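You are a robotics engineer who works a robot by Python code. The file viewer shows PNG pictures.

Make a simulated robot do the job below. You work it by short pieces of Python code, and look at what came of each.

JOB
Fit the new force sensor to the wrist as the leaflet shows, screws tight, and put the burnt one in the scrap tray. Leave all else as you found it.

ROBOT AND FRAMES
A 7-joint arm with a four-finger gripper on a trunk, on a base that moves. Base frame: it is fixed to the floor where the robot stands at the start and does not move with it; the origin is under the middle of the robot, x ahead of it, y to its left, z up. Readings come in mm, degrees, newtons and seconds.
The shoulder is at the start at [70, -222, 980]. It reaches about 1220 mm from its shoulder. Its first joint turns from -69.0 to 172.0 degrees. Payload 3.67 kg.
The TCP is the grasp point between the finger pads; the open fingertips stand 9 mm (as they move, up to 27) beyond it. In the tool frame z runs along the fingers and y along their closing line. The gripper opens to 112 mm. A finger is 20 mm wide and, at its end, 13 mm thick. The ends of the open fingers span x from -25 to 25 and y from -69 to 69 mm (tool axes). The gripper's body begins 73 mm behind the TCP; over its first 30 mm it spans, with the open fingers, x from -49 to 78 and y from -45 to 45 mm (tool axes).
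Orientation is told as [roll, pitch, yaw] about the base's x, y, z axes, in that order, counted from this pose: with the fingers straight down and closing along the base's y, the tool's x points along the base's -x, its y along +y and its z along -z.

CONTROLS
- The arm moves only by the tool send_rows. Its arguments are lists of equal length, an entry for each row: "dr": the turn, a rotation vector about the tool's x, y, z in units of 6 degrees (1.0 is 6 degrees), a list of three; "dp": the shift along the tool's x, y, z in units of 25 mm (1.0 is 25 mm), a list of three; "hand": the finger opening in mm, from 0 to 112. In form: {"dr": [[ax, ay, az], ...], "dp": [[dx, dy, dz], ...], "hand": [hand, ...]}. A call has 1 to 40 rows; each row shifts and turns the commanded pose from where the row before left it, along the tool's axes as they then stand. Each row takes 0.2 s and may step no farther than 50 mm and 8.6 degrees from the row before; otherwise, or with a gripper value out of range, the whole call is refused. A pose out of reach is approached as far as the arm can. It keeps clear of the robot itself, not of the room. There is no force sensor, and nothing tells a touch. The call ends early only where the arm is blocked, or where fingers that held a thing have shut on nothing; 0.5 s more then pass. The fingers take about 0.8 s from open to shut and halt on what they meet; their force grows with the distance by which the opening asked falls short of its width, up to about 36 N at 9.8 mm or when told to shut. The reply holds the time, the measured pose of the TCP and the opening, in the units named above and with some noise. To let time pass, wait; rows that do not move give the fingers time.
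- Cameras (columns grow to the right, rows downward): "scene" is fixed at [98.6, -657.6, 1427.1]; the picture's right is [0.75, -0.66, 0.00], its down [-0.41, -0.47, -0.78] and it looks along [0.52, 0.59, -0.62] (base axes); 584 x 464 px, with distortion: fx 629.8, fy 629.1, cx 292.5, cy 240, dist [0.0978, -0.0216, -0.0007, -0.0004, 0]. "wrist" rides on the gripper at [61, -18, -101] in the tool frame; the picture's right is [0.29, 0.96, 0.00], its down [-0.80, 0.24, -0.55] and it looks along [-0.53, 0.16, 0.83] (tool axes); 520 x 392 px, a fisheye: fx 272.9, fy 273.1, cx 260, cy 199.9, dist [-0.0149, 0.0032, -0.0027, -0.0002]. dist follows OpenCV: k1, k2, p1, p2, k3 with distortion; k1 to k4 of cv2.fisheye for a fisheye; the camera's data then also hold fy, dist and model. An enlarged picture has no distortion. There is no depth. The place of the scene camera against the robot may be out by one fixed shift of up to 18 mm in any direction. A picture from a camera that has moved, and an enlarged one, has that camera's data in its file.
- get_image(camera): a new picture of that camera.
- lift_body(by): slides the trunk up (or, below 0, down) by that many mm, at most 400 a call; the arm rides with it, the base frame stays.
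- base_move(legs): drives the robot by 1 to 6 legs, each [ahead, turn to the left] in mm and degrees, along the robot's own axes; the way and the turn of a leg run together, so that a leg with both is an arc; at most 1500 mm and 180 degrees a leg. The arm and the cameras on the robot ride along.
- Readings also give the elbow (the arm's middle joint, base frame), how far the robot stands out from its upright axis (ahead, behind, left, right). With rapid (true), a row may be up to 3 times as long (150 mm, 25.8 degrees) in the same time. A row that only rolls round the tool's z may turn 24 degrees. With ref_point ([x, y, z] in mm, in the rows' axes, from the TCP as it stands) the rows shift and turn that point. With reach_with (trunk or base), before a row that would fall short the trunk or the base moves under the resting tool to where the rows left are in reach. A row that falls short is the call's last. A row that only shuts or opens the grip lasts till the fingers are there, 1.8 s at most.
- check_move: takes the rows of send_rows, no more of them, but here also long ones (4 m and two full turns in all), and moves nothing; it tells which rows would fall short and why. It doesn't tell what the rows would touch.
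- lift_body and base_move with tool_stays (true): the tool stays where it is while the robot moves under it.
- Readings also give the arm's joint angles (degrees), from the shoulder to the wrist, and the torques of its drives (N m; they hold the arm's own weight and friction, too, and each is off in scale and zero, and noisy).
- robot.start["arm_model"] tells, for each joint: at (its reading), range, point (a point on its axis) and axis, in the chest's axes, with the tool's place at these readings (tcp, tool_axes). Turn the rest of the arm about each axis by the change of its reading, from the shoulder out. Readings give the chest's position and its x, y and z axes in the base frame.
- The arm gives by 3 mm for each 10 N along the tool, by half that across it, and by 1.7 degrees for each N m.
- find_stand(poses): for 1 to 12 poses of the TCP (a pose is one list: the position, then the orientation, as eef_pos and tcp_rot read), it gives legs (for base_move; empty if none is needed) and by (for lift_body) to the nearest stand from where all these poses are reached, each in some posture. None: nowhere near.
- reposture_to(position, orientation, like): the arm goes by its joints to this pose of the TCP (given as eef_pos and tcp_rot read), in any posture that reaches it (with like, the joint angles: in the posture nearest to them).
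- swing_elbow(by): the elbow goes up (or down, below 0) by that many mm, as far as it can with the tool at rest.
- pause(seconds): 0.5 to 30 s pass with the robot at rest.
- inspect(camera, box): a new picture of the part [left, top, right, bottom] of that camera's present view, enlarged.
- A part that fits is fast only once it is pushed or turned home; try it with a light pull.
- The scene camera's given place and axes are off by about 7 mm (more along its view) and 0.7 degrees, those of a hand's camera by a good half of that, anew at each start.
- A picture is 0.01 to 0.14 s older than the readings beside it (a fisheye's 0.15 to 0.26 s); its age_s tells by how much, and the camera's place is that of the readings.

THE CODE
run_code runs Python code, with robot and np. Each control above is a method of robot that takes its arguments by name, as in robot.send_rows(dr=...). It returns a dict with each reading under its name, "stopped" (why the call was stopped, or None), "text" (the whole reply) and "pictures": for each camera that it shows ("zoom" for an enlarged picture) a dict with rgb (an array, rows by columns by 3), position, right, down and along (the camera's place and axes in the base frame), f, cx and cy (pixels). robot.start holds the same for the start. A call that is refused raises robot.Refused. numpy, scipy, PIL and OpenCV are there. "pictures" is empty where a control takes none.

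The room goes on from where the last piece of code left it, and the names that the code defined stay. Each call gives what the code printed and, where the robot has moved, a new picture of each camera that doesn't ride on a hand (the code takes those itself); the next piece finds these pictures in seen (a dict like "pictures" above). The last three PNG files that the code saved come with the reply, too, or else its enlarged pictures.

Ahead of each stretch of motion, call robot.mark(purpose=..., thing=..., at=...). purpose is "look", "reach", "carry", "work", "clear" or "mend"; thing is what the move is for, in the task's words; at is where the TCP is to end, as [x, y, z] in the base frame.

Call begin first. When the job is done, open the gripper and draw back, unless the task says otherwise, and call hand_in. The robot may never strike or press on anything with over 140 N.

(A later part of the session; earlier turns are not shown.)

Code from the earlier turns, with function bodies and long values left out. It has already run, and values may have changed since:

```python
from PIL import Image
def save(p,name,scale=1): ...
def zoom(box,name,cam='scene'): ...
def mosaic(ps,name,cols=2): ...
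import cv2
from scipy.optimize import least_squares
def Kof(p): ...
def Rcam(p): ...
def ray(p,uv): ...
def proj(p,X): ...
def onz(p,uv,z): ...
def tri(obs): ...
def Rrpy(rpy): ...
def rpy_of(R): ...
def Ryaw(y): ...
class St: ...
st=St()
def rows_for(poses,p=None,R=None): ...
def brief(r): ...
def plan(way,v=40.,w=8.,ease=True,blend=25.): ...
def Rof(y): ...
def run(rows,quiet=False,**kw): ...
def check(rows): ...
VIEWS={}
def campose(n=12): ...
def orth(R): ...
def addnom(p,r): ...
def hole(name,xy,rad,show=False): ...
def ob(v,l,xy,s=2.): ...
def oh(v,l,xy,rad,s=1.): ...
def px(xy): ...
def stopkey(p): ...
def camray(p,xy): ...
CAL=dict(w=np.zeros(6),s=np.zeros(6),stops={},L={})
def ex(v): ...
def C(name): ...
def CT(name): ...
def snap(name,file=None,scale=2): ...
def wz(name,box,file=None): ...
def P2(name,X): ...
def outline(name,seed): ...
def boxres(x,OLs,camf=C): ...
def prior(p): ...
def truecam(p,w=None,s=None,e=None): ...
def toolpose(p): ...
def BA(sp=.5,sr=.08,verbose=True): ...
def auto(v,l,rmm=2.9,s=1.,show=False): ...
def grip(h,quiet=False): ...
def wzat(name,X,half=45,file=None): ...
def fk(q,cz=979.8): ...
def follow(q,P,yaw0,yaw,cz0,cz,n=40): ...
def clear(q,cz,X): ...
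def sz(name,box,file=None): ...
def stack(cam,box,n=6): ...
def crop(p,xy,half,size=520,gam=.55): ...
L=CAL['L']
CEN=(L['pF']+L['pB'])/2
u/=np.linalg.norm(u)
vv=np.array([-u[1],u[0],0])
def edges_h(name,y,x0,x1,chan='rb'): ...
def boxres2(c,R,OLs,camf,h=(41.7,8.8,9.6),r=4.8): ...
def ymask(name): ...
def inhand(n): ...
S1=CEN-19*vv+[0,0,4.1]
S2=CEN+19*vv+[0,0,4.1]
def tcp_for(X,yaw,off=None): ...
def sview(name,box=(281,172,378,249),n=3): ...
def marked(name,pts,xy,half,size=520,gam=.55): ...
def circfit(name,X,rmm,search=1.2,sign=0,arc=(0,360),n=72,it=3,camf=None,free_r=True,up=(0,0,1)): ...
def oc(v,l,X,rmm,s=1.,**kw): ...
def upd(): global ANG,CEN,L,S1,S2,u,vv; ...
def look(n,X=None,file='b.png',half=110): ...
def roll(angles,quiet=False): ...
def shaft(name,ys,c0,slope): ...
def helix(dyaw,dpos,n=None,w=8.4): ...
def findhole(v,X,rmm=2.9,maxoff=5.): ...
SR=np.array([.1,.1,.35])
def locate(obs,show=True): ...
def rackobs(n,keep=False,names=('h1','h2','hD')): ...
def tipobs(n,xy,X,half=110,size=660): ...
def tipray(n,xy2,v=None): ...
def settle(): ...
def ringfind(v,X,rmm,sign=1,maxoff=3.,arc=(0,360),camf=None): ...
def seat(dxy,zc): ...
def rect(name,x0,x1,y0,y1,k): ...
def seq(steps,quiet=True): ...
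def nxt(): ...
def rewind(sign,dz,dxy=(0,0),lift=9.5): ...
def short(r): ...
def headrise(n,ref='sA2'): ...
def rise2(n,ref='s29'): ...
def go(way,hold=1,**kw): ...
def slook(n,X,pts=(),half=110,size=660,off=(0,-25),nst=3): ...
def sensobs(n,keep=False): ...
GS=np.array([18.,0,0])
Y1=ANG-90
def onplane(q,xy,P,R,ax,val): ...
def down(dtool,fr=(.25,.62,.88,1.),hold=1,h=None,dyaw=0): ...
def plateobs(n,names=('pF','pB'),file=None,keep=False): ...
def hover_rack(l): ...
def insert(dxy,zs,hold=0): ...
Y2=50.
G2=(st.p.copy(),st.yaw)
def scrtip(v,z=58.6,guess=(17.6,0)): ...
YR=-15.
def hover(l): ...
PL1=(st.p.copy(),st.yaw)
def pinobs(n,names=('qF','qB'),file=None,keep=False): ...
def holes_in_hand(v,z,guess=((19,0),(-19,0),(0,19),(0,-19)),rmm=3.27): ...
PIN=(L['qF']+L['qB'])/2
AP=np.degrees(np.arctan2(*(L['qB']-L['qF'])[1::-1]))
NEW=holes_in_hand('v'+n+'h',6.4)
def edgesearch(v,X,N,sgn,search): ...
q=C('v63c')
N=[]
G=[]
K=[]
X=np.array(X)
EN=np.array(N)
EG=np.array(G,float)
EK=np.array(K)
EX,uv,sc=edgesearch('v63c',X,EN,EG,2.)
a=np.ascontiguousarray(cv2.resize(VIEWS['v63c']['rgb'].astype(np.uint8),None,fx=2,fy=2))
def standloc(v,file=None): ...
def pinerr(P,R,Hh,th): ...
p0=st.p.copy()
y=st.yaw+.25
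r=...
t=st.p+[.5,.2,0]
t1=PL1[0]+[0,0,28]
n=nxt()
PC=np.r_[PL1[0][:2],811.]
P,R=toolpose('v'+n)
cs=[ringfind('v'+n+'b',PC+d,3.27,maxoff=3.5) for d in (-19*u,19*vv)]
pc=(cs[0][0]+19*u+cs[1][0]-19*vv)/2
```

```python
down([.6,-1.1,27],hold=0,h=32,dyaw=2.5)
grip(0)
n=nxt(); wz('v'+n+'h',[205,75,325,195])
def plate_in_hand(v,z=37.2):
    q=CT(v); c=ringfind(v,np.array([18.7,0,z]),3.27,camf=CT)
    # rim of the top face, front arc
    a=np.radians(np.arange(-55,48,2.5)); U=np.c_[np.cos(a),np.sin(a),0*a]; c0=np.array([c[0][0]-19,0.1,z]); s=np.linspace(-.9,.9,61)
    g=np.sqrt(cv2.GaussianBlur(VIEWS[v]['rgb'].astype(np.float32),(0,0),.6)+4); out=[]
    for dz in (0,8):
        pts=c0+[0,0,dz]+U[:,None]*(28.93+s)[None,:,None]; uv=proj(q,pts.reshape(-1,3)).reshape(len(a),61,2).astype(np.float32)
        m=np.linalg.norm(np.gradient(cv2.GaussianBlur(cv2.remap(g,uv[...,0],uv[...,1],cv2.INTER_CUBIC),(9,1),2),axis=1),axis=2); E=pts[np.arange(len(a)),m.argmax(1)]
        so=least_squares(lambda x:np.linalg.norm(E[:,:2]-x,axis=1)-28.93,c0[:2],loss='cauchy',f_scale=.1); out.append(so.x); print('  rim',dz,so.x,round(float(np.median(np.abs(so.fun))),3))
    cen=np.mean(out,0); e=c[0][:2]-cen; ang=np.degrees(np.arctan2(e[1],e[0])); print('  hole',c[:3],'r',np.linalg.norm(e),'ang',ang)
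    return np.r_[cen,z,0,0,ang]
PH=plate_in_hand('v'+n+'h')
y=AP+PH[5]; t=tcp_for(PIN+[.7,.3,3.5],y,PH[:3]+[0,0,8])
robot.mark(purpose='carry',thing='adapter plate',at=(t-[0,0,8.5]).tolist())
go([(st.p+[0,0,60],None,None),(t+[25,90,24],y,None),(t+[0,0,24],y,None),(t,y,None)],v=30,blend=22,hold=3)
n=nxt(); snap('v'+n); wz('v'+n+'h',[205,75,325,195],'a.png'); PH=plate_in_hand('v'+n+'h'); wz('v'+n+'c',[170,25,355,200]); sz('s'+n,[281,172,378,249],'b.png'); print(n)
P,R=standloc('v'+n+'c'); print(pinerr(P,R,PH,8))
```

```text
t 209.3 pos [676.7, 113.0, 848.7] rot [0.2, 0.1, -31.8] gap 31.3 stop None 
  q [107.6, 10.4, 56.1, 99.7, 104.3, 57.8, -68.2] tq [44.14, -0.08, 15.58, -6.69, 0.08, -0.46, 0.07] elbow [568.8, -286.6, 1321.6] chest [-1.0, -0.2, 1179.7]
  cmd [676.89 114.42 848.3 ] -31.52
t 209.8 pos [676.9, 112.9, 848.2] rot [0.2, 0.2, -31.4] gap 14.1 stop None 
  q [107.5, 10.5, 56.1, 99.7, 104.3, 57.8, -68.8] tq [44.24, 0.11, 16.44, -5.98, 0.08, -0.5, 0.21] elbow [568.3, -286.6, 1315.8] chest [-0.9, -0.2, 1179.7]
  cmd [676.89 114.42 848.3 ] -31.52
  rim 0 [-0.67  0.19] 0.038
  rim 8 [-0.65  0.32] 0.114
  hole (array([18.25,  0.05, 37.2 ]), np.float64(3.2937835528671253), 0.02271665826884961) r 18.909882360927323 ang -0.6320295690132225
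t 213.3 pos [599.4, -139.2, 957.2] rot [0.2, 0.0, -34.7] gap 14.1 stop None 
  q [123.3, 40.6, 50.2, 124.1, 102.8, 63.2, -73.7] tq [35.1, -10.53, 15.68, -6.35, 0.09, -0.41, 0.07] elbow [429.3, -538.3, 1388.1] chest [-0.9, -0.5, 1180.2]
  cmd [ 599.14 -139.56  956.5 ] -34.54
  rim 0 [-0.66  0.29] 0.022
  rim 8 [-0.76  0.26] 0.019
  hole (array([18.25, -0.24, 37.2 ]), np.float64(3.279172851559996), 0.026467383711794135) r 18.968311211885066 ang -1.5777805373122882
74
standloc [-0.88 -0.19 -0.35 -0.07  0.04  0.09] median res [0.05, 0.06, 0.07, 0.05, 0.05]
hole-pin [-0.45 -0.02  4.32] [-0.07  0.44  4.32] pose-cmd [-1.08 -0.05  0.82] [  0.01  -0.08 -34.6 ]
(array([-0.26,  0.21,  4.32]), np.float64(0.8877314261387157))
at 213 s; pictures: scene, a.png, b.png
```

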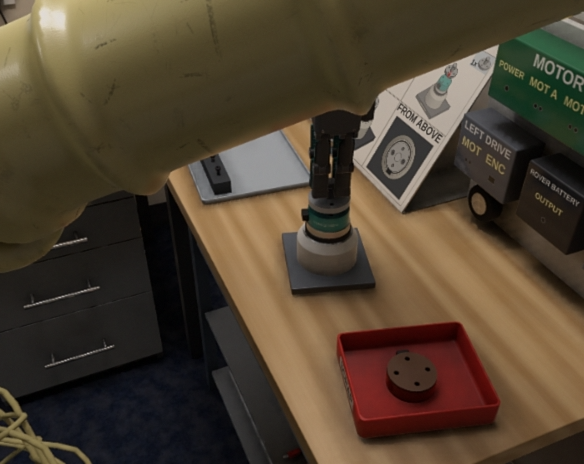

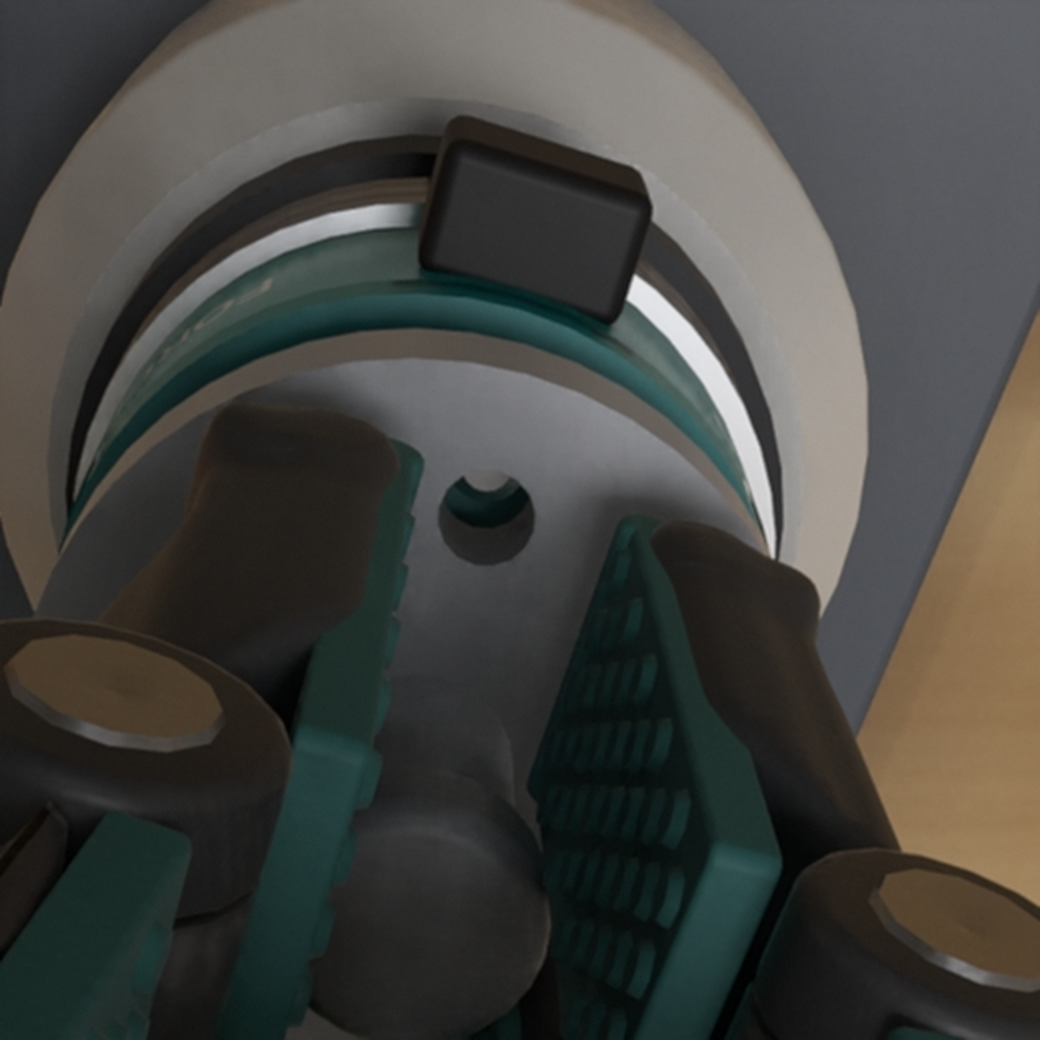

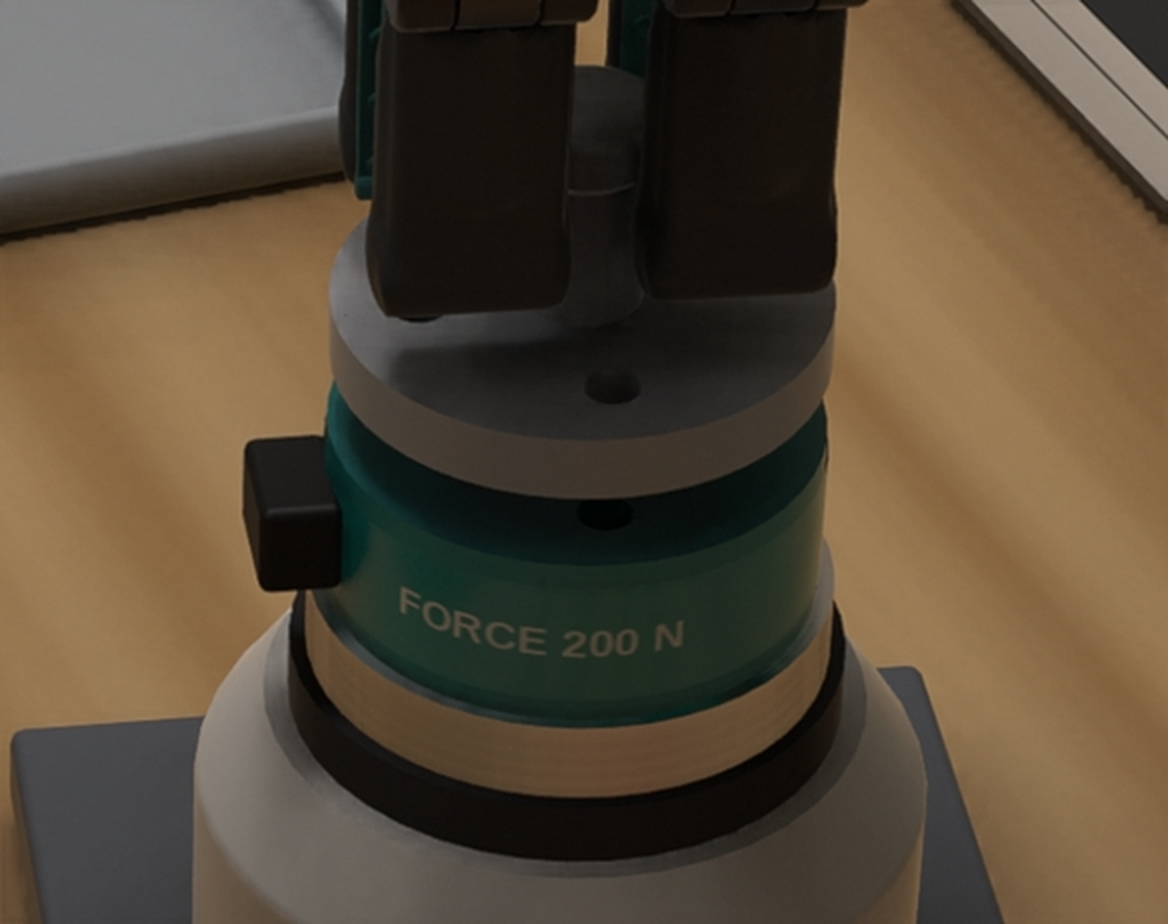

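```python
p0=st.p.copy(); y=st.yaw-.85
r=run([(p0+[.2,-.2,-z],y,st.hand) for z in (1.5,4,6.5,9,10,10,10)])
n=nxt(); snap('v'+n); wz('v'+n+'h',[205,75,325,195],'a.png'); PH=plate_in_hand('v'+n+'h'); wz('v'+n+'c',[170,25,355,200]); sz('s'+n,[281,172,378,249],'b.png'); print(n)
P,R=standloc('v'+n+'c'); print(pinerr(P,R,PH,8))
```

```text
t 215.0 pos [599.4, -140.8, 947.2] rot [0.0, 0.1, -35.4] gap 14.1 stop None 
  q [122.6, 40.4, 49.7, 124.0, 102.1, 62.5, -72.7] tq [34.93, -9.99, 14.42, -5.3, -0.03, -0.41, 0.08] elbow [431.6, -538.1, 1386.1] chest [-1.0, -0.4, 1180.2]
  cmd [ 599.34 -139.76  946.5 ] -35.39
  rim 0 [-0.51  0.23] 0.023
  rim 8 [-0.46  0.31] 0.034
  hole (array([18.41, -0.42, 37.2 ]), np.float64(3.2810865375914897), 0.017203214869397243) r 18.906031144768125 ang -2.0889757143930736
75
standloc [-0.65  0.72  0.27 -0.01  0.06  0.05] median res [0.08, 0.06, 0.05, 0.04, 0.04]
hole-pin [-0.47  0.21 -4.91] [-0.19  0.51 -5.06] pose-cmd [-0.97  0.13  1.52] [ -0.06   0.15 -35.39]
(array([-0.33,  0.36, -4.99]), np.float64(0.6120542266520101))
at 215 s; pictures: scene, a.png, b.png
```

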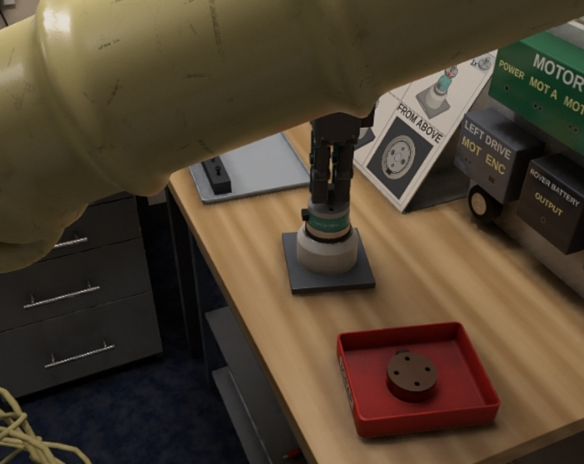

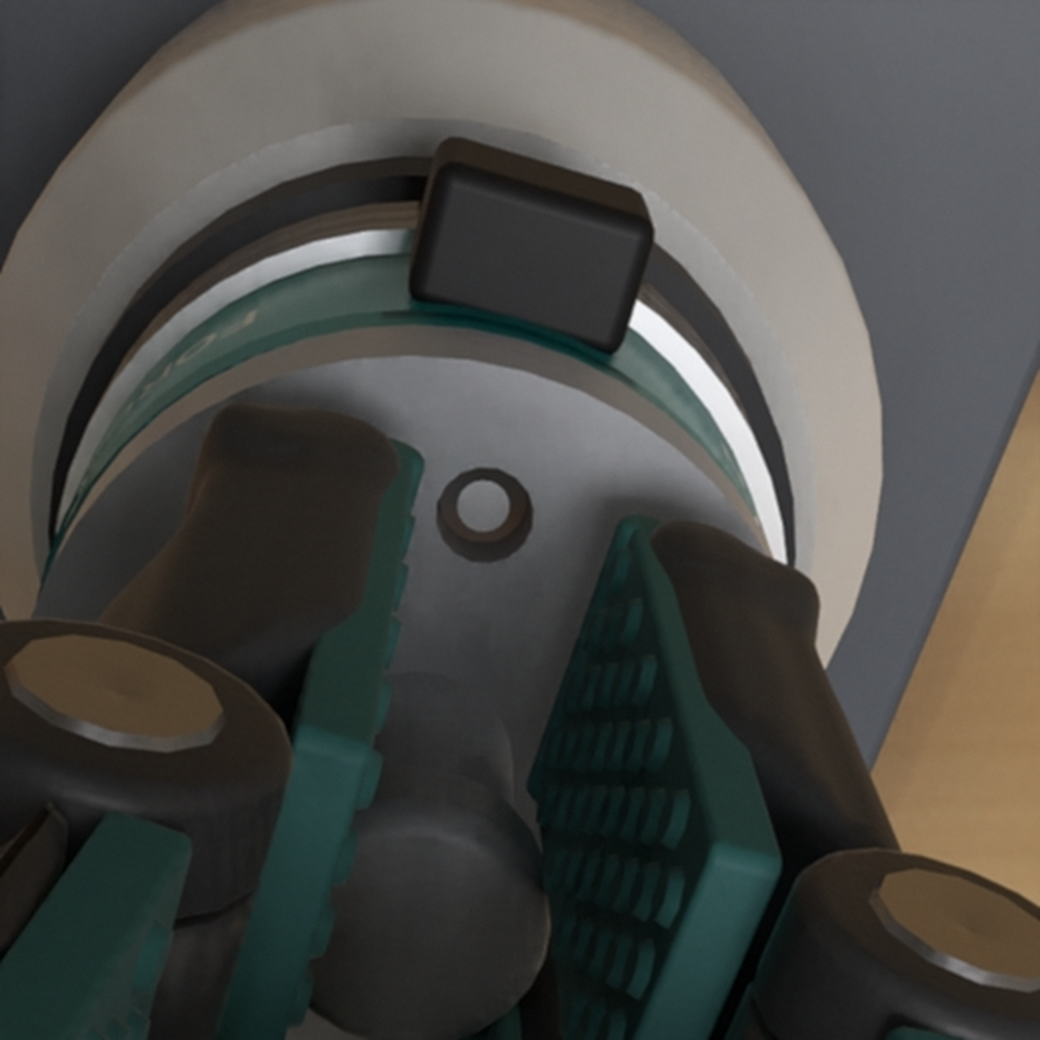

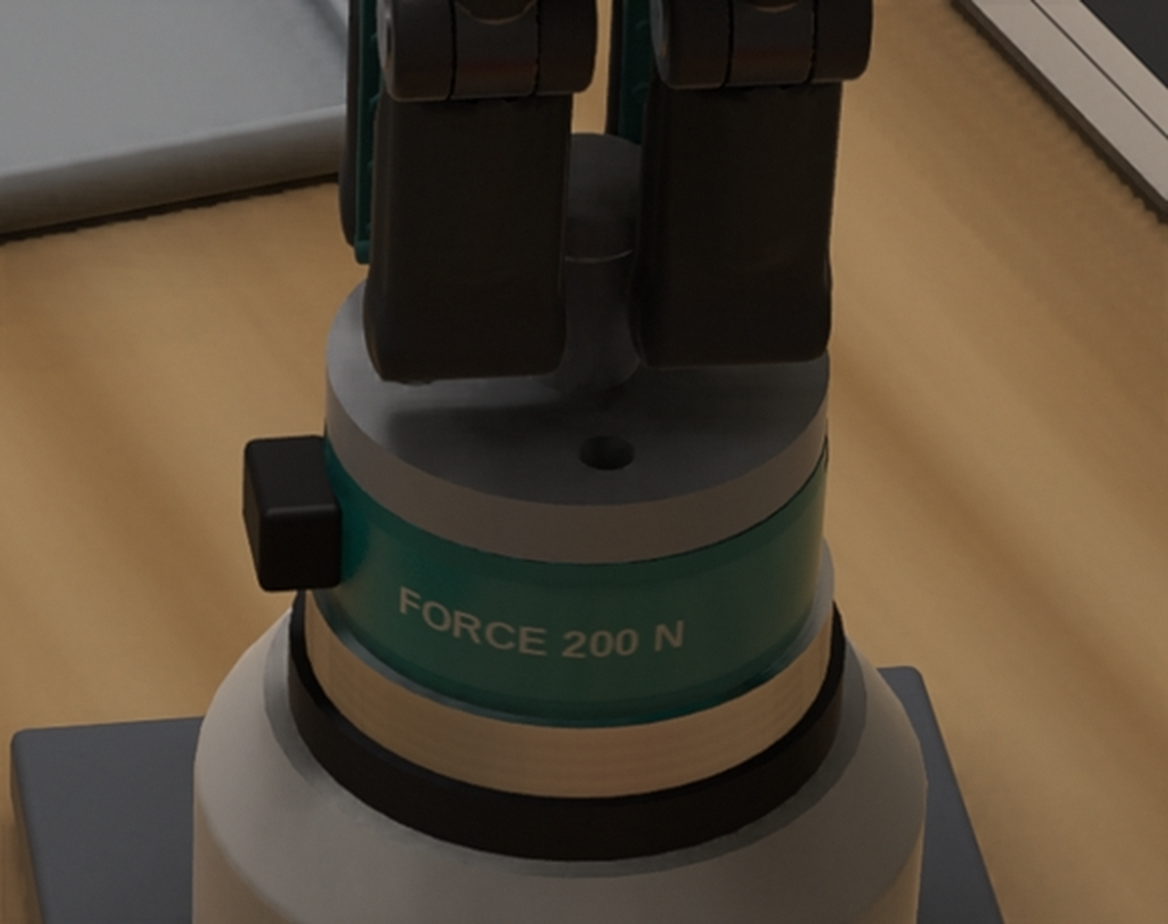

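```python
robot.mark(purpose='clear',thing='adapter plate',at=(st.p+[0,0,40]).tolist())
t=st.p+[.45,-.3,.5]; run([(t,st.yaw,0),(t,st.yaw,32)],True)
if st.last['finger_gap']<26: grip(32,True)
t1=tcp_for(np.r_[L['h2'][:2]+[-.3,1.],888],YR,GS)
robot.mark(purpose='reach',thing='second screw',at=[float(t1[0]),float(t1[1]),863.])
go([(st.p+[0,0,42],None,32),(t1+[0,-90,75],-22,28),(t1+[0,0,30],YR,28),(t1,YR,28)],v=32,blend=18,hold=3)
def headfind(X,file='a.png'):
    n=nxt(); snap('v'+n); VIEWS['v'+n+'s']=stack('wrist',[218,85,305,172],4); P,R=toolpose('v'+n)
    c=ringfind('v'+n+'s',X,5.3,maxoff=3.5,sign=0); h=R.T@(c[0]-P); print(n,c[:3],'tool',h,P-st.p)
    mosaic([marked('v'+n+'s',[(c[0]+5.3*np.array([np.cos(a),np.sin(a),0]),(255,0,0)) for a in np.arange(0,6.28,.785)],(516,560),300,660,.4),slook(n,CEN,half=300)],file); return h
h=headfind(np.r_[L['h2'][:2],840.3])
```

```text
t 218.8 pos [613.9, 122.1, 887.8] rot [0.1, -0.1, -15.1] gap 29.1 stop None 
  q [111.1, 11.3, 58.8, 108.1, 103.5, 59.2, -77.5] tq [41.88, 1.53, 15.08, -5.66, -0.05, -0.46, 0.25] elbow [555.9, -292.2, 1348.7] chest [-0.9, -0.3, 1180.2]
  cmd [613.59 122.31 888.  ] -15.0
76 (array([596.5 , 126.82, 840.3 ]), np.float64(5.387571135231123), 0.0876937143681511) tool [17.85 -0.36 47.95] [0.11 0.19 0.29]
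at 219 s; pictures: scene, a.png
```

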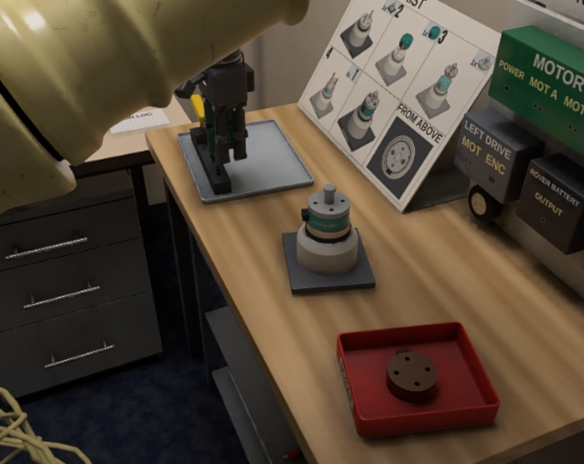

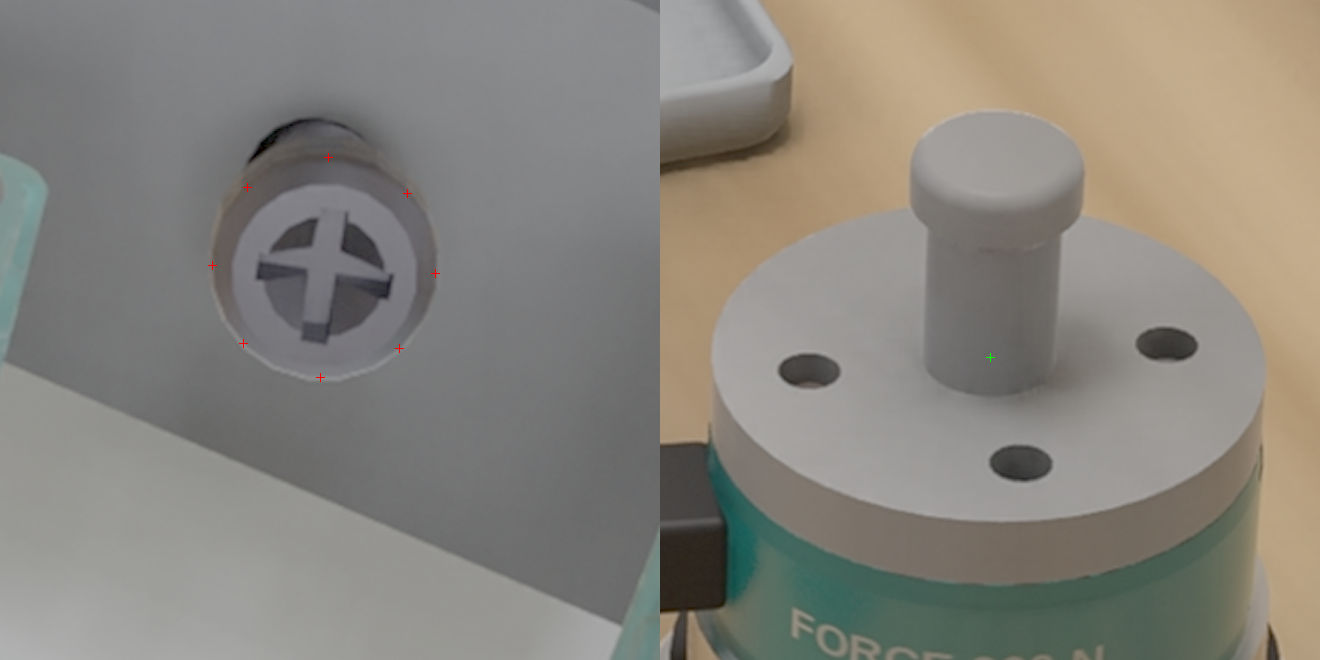

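```python
down([-.3,-.6,24.8],hold=0,h=24)
grip(3)
assert 7<st.last['finger_gap']<12
robot.mark(purpose='carry',thing='second screw',at=G2[0].tolist())
run([(st.p+[0,0,z],st.yaw,3) for z in (3,9,18,28,38,44)])
def screwpose(file='a.png'):
    n=nxt(); VIEWS['v'+n+'s']=stack('wrist',[218,85,305,172],5); v='v'+n+'s'; q=CT(v)
    top=ringfind(v,np.array([17.8,0,21.3]),4.2,sign=0,camf=CT,maxoff=1.8); print(n,'top face',top[:3])
    tip=ringfind(v,np.array([top[0][0],0,58.6]),2.97,sign=0,arc=(-110,75),camf=CT,maxoff=1.8); print('tip',tip[:3])
    c=crop(v,(516,580),260,780,.4); a=np.ascontiguousarray(c['rgb'].astype(np.uint8))
    for cc in (top,tip):
        for an in np.arange(0,6.28,.5236):
            w=((proj(q,cc[0]+cc[1]*np.array([np.cos(an),np.sin(an),0]))+.5)*2-[516,580]+260)*1.5; cv2.circle(a,(int(w[0]),int(w[1])),2,(255,0,0),-1)
    Image.fromarray(a).save(file); return top[0],np.r_[tip[0][:2],60.3]
TOP,SCR=screwpose()
for v in ('v48s','v55s','v58s'): print(v,ringfind(v,np.array([17.6,0,21.3]),4.2,sign=0,camf=CT,maxoff=1.8)[:3])
```

```text
t 219.9 pos [613.5, 121.7, 863.8] rot [0.1, -0.1, -15.1] gap 23.6 stop None 
  q [109.5, 10.7, 57.5, 107.8, 101.7, 57.8, -76.8] tq [42.62, 0.59, 15.66, -5.09, 0.02, -0.44, 0.21] elbow [568.1, -287.2, 1335.5] chest [-1.0, -0.2, 1180.2]
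  cmd [613.73 121.65 863.2 ] -15.0
t 221.0 pos [613.9, 121.5, 863.7] rot [0.1, 0.0, -15.1] gap 10.5 stop None 
  q [109.5, 10.8, 57.5, 107.8, 101.7, 57.8, -76.9] tq [41.37, 1.63, 15.52, -6.06, 0.05, -0.35, 0.19] elbow [566.1, -286.6, 1336.1] chest [-1.0, -0.2, 1180.2]
  cmd [613.73 121.65 863.2 ] -15.0
t 222.8 pos [612.7, 120.2, 907.9] rot [0.0, -0.1, -15.0] gap 10.5 stop None 
  q [112.3, 12.0, 59.9, 108.6, 104.9, 60.5, -78.2] tq [40.97, 0.13, 15.87, -6.04, 0.07, -0.46, 0.18] elbow [553.0, -300.4, 1357.4] chest [-0.9, -0.4, 1180.2]
  cmd [613.73 121.65 907.2 ] -15.0
77 top face (array([18.02,  0.  , 21.3 ]), np.float64(4.56372111789878), 0.06008620138693832)
tip (array([18.35,  1.03, 58.6 ]), np.float64(2.939882743285308), 0.01781383896206279)
v48s (array([17.28,  0.38, 21.3 ]), np.float64(4.535783081445689), 0.0749384684379173)
v55s (array([16.79,  0.55, 21.3 ]), np.float64(4.579638732757452), 0.11149925592221877)
v58s (array([16.98,  0.29, 21.3 ]), np.float64(4.331565450032794), 0.03495981289402472)
at 223 s; pictures: scene, a.png
```

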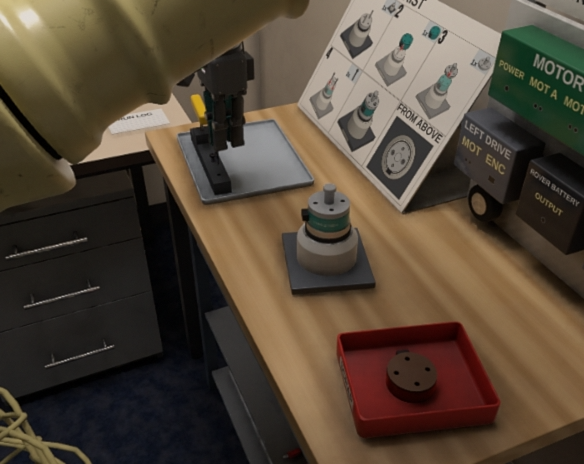

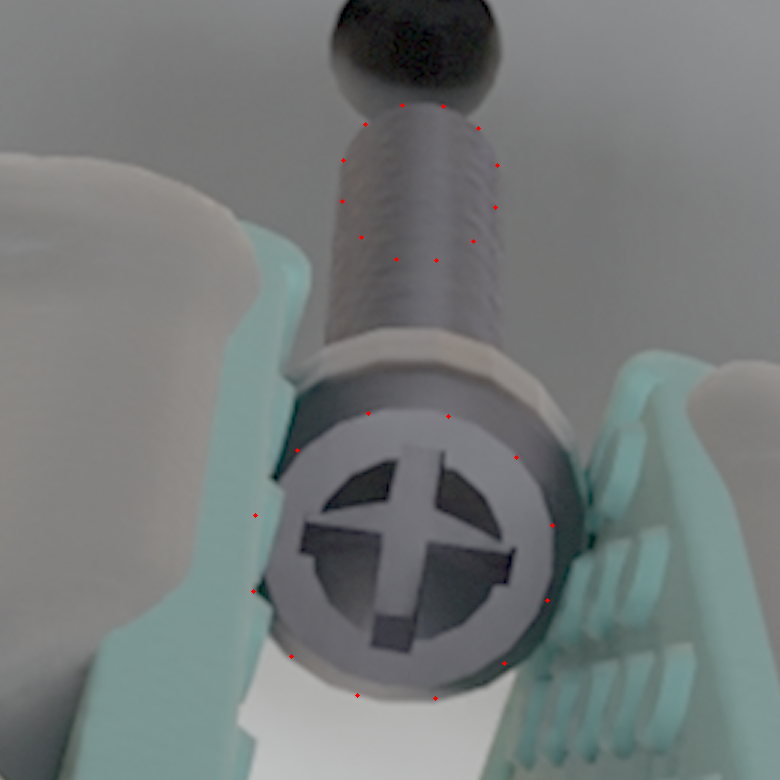

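```python
def settilt(a):
    a=np.array(a,float); a/=np.linalg.norm(a); st.tilt=ex(np.degrees(np.cross(a,[0,0,1.])))
settilt(SCR-[18.1,.2,23])
H2=S2-[0,0,4.1]; H1=S1-[0,0,4.1]
t=tcp_for(H2+[0,.6,4],Y2,SCR)
go([(st.p+[0,-10,60],None,None),(t+[8,70,42],Y2,None),(t+[2,2,36],Y2,None),(t,Y2,None)],v=28,w=8.3,blend=22,hold=3)
def hoverp(Hx):
    global SCR
    n=nxt(); snap('v'+n); v='v'+n+'s'; VIEWS[v]=stack('wrist',[218,85,305,172],4); a0=st.yaw+180+15
    P,R=locate(plateobs(n))
    c=ringfind(v,Hx,3.25,arc=(a0-70,a0+70),maxoff=1.); print('hole',c[0]-Hx,c[1:3])
    tip=ringfind(v,SCR-[0,0,1.7],2.97,sign=0,arc=(-110,75),camf=CT,maxoff=.6); print('tip',tip[:3],SCR)
    print(n,'tip-hole',P+R@SCR-Hx,P+R@SCR-c[0],P-st.p)
    mosaic([slook(n,Hx,[P+R@SCR]),marked(v,[(Hx,(0,255,0)),(P+R@(SCR-[0,0,1.7]),(255,0,0))],(516,450),165,660,.4)],'b.png')
    return P+R@SCR-Hx
d=hoverp(H2)
```

```text
t 226.5 pos [621.2, -111.0, 975.0] rot [-1.2, -0.2, 49.7] gap 10.5 stop None 
  q [115.3, 40.7, 62.1, 120.7, 100.3, 71.8, -155.8] tq [36.65, -8.4, 17.47, -5.5, 0.11, -0.33, 0.26] elbow [453.9, -536.0, 1343.8] chest [-1.0, -0.4, 1180.2]
  cmd [ 620.98 -109.69  975.25] 50.0
locate [-0.01 -0.56  0.15 -0.01  0.01 -0.57] cost 1.7 n 2
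hole [-0.06  0.05  0.  ] (np.float64(3.2724405239429166), 0.019892827314528017)
tip (array([18.26,  1.02, 58.6 ]), np.float64(2.979593905090329), 0.024455940908497897) [18.35  1.03 60.3 ]
78 tip-hole [-0.67 -0.41  4.21] [-0.61 -0.46  4.21] [-0.29 -1.08  0.15]
at 227 s; pictures: scene, b.png
```

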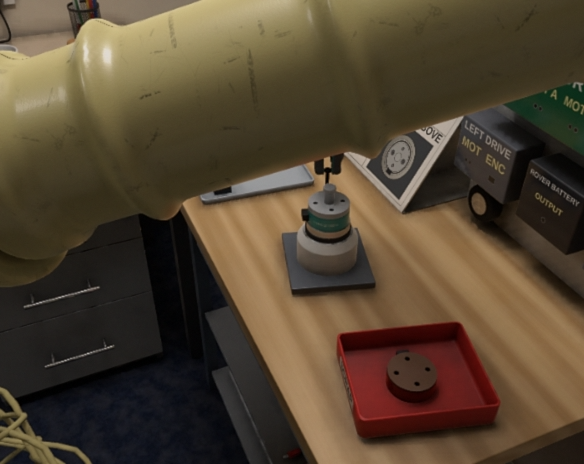

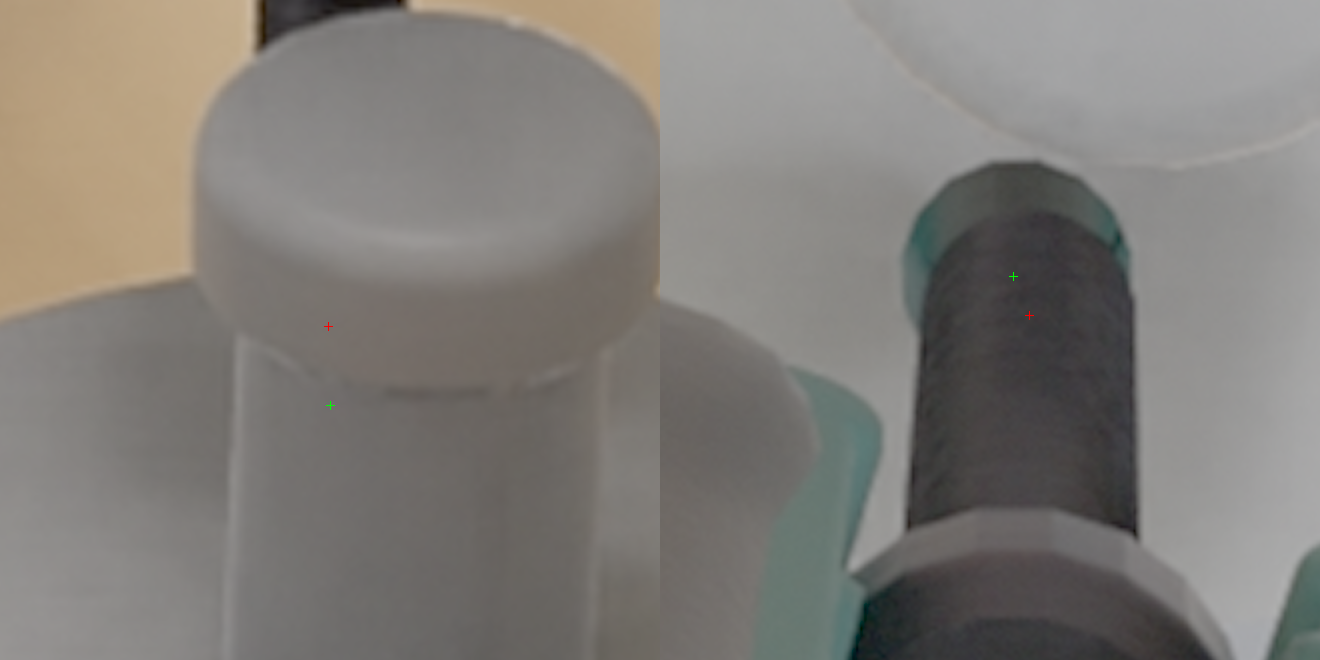

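```python
insert((.55,.35),(1.5,3,5,8,11),hold=1)
n=nxt(); snap('v'+n); VIEWS['v'+n+'s']=stack('wrist',[218,85,305,172],3); P,R=locate(plateobs(n)); print(n,P+R@SCR-H2,P+R@[18.1,.2,23]-H2)
mosaic([slook(n,H2,half=250),marked('v'+n+'s',[(H2,(0,255,0))],(516,580),260,660,.4)],'b.png')
```

```text
t 228.0 pos [620.5, -110.1, 964.9] rot [-1.2, -0.2, 49.7] gap 10.5 stop None 
  q [114.6, 40.6, 61.6, 120.7, 99.4, 71.1, -155.6] tq [36.8, -8.31, 16.64, -5.09, 0.12, -0.33, 0.23] elbow [454.9, -532.4, 1337.0] chest [-1.0, -0.4, 1180.2]
  cmd [ 621.53 -109.34  964.25] 50.0
locate [ 0.27 -1.45 -0.14 -0.02 -0.   -0.58] cost 3.8 n 2
79 [-0.24 -1.01 -6.65] [-0.12 -0.94 30.66]
at 228 s; pictures: scene, b.png
```

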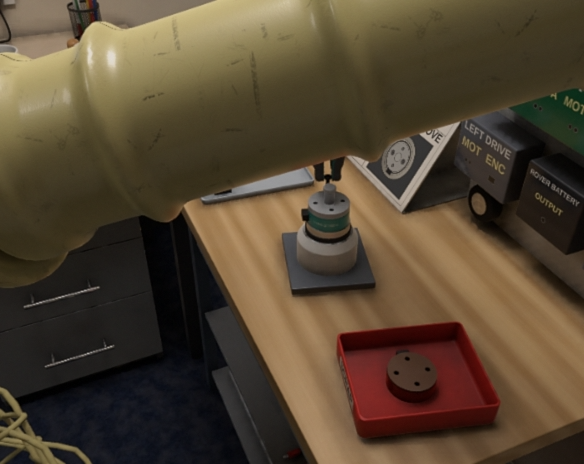

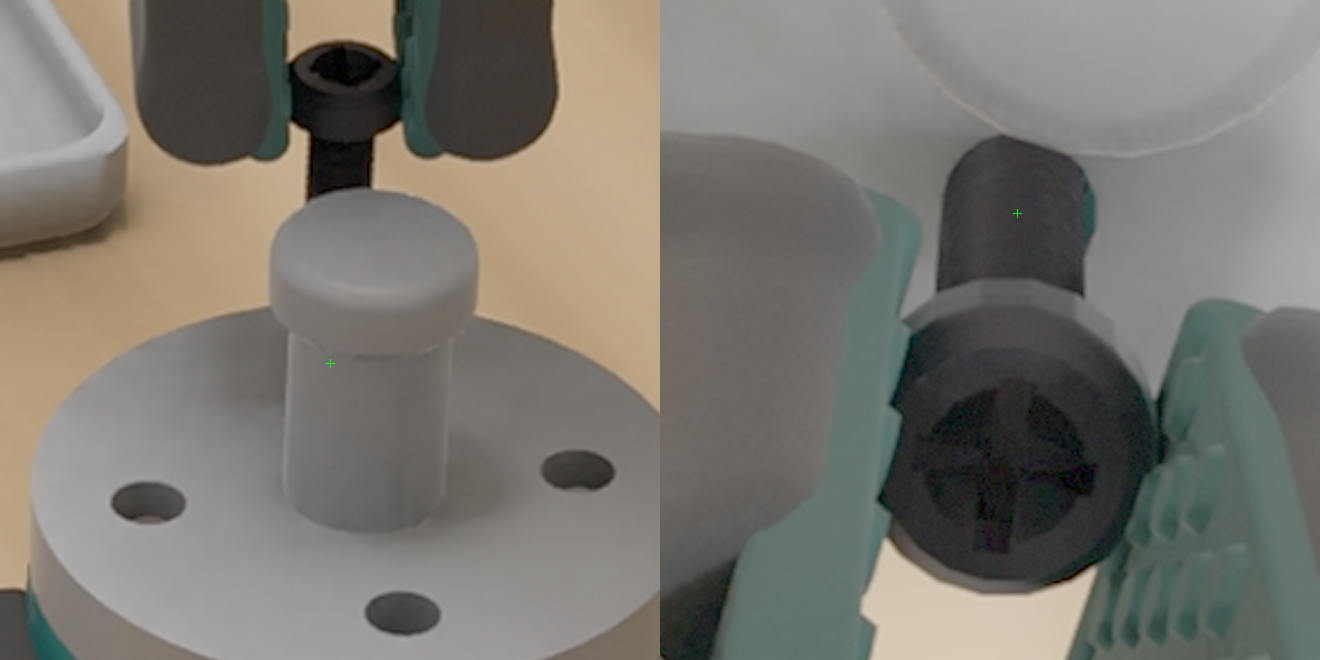

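```python
insert((.15,.85),(1,4,9,15,20,23.3),hold=1)
n=nxt(); snap('v'+n); VIEWS['v'+n+'s']=stack('wrist',[218,85,305,172],3); P,R=locate(plateobs(n)); print(n,P+R@SCR-H2,P+R@[18.1,.2,23]-H2)
mosaic([slook(n,H2,half=250),marked('v'+n+'s',[(H2,(0,255,0))],(516,580),260,660,.4)],'b.png')
```

```text
t 229.4 pos [622.3, -110.7, 940.8] rot [-1.2, -0.3, 49.7] gap 10.5 stop None 
  q [113.0, 40.0, 60.5, 120.5, 97.4, 69.6, -154.9] tq [36.17, -8.55, 15.88, -4.49, 0.03, -0.33, 0.14] elbow [461.3, -532.0, 1327.3] chest [-1.0, -0.5, 1180.2]
  cmd [ 621.68 -108.49  940.95] 50.0
locate [-0.44  0.02  1.56 -0.01  0.02 -0.46] cost 3.9 n 2
80 [  0.46   0.33 -28.46] [0.54 0.34 8.85]
at 229 s; pictures: scene, b.png
```

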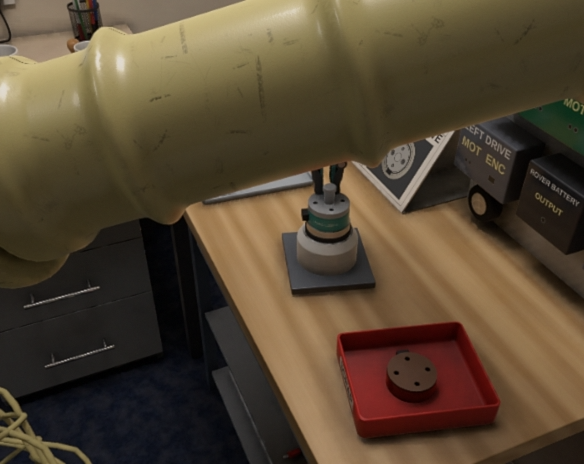

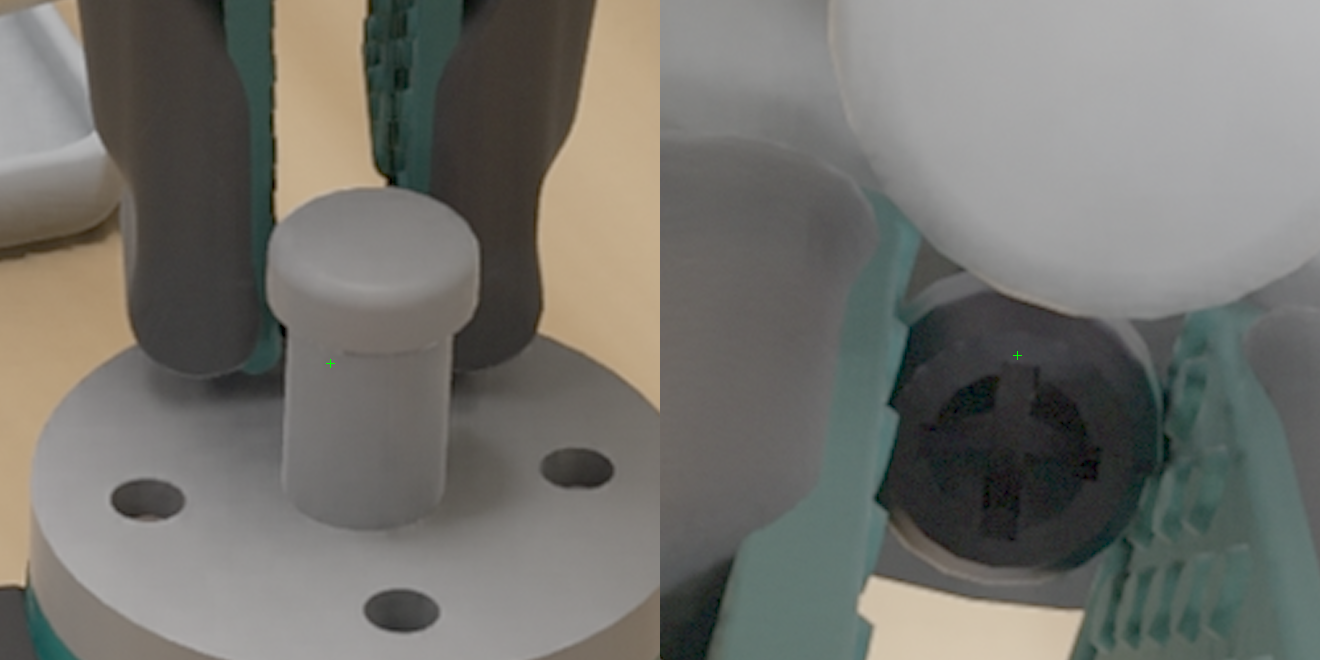

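```python
robot.mark(purpose='clear',thing='second screw',at=(st.p+[0,0,32]).tolist())
t=st.p+[-.45,-.3,-1.2]; run([(t,st.yaw,3),(t,st.yaw,26)],True)
if st.last['finger_gap']<20: grip(26,True)
st.tilt=np.eye(3)
run([(st.p+[0,0,z],st.yaw,26) for z in (6,18,29,33)])
n=nxt(); snap('v'+n); P,R=locate(plateobs(n,file='a.png')); sview('s'+n); print(n,rise2('s'+n)); VIEWS['v'+n+'s']=stack('wrist',[218,65,305,152],5)
mosaic([crop('s'+n,(560,250),110,660),crop('s43',(560,250),110,660)],'b.png')
```

```text
t 231.3 pos [621.0, -109.4, 972.7] rot [-0.1, -0.2, 49.8] gap 25.5 stop None 
  q [115.1, 40.8, 62.0, 120.3, 101.2, 71.3, -156.7] tq [36.33, -8.18, 16.4, -5.83, 0.13, -0.44, 0.11] elbow [451.1, -533.9, 1340.7] chest [-0.9, -0.3, 1180.2]
  cmd [ 621.23 -108.79  972.75] 50.0
locate [-1.02 -1.99 -0.81 -0.02  0.02 -0.26] cost 6.2 n 2
81 5.04
at 231 s; pictures: scene, a.png, b.png
```

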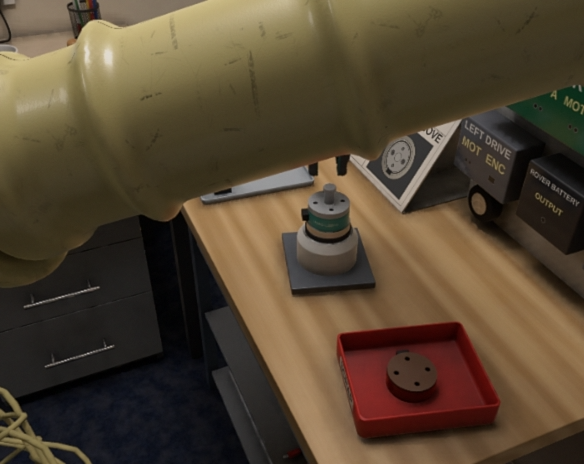

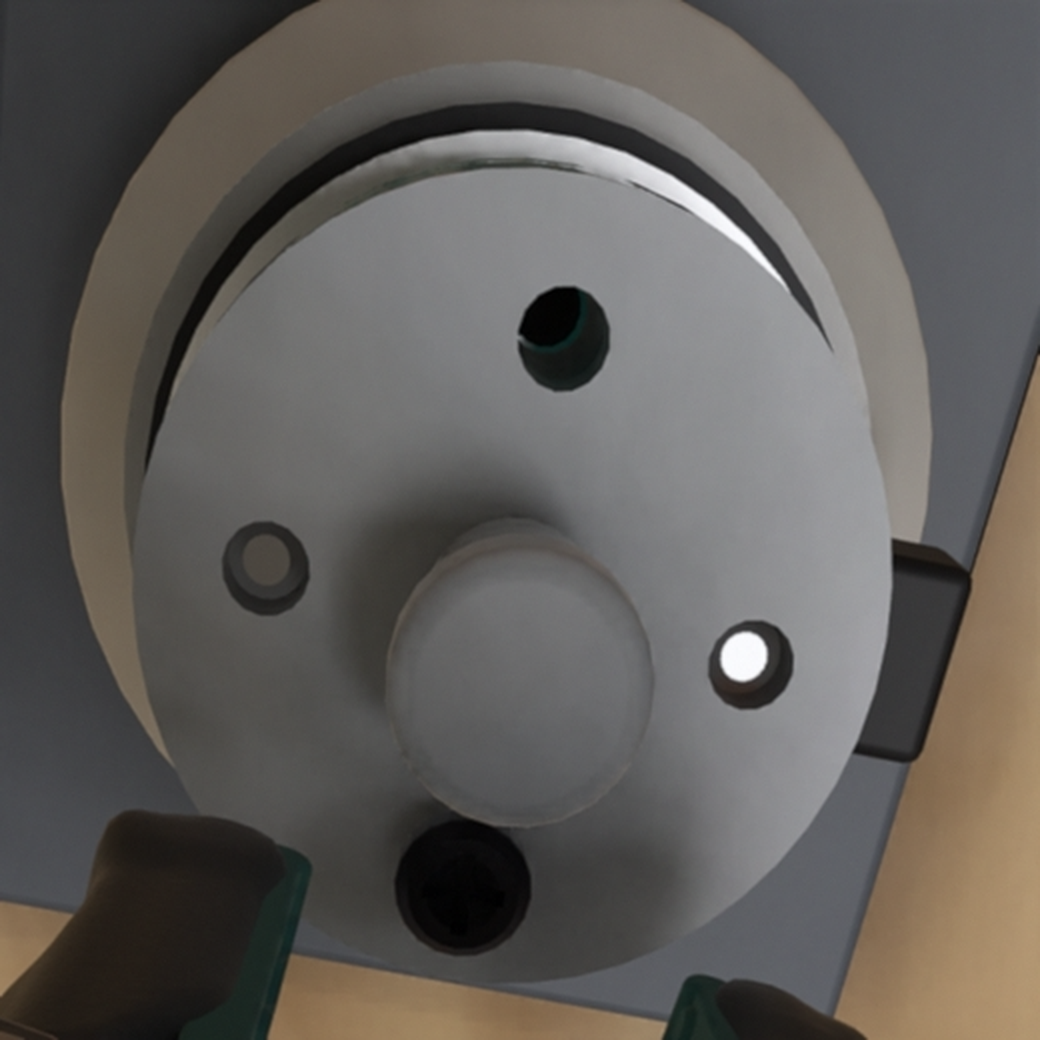

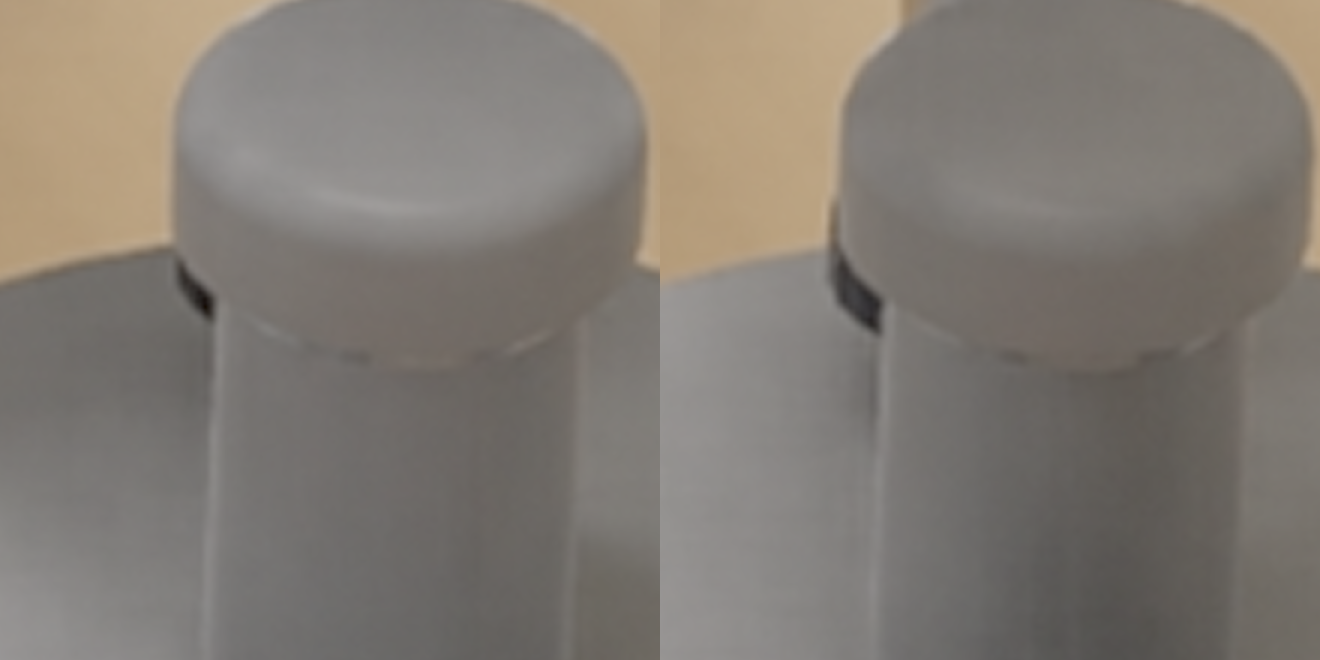

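```python
t1=tcp_for(np.r_[L['h1'][:2]+[-.8,0],888],Y1,GS)
robot.mark(purpose='reach',thing='first screw',at=[float(t1[0]),float(t1[1]),863.])
go([(st.p+[0,25,12],Y2-12,28),(t1+[0,-10,70],Y1,28),(t1+[0,0,30],Y1,28),(t1,Y1,28)],v=30,w=8.5,blend=18,hold=3)
h=headfind(np.r_[L['h1'][:2],840.3])
```

```text
t 236.7 pos [603.7, 152.1, 889.0] rot [0.2, 0.1, -123.8] gap 29.1 stop None 
  q [119.6, 2.1, 50.4, 107.0, 114.5, 48.7, 28.5] tq [40.2, 4.6, 12.6, -7.86, -0.02, -0.46, 0.11] elbow [531.5, -210.8, 1415.7] chest [-0.9, -0.2, 1180.2]
  cmd [602.73 152.6  888.  ] -123.73
82 (array([614.08, 166.87, 840.3 ]), np.float64(5.291774571526542), 0.06464848448268778) tool [17.46  1.09 49.27] [0.6  0.42 1.56]
at 237 s; pictures: scene, a.png
```

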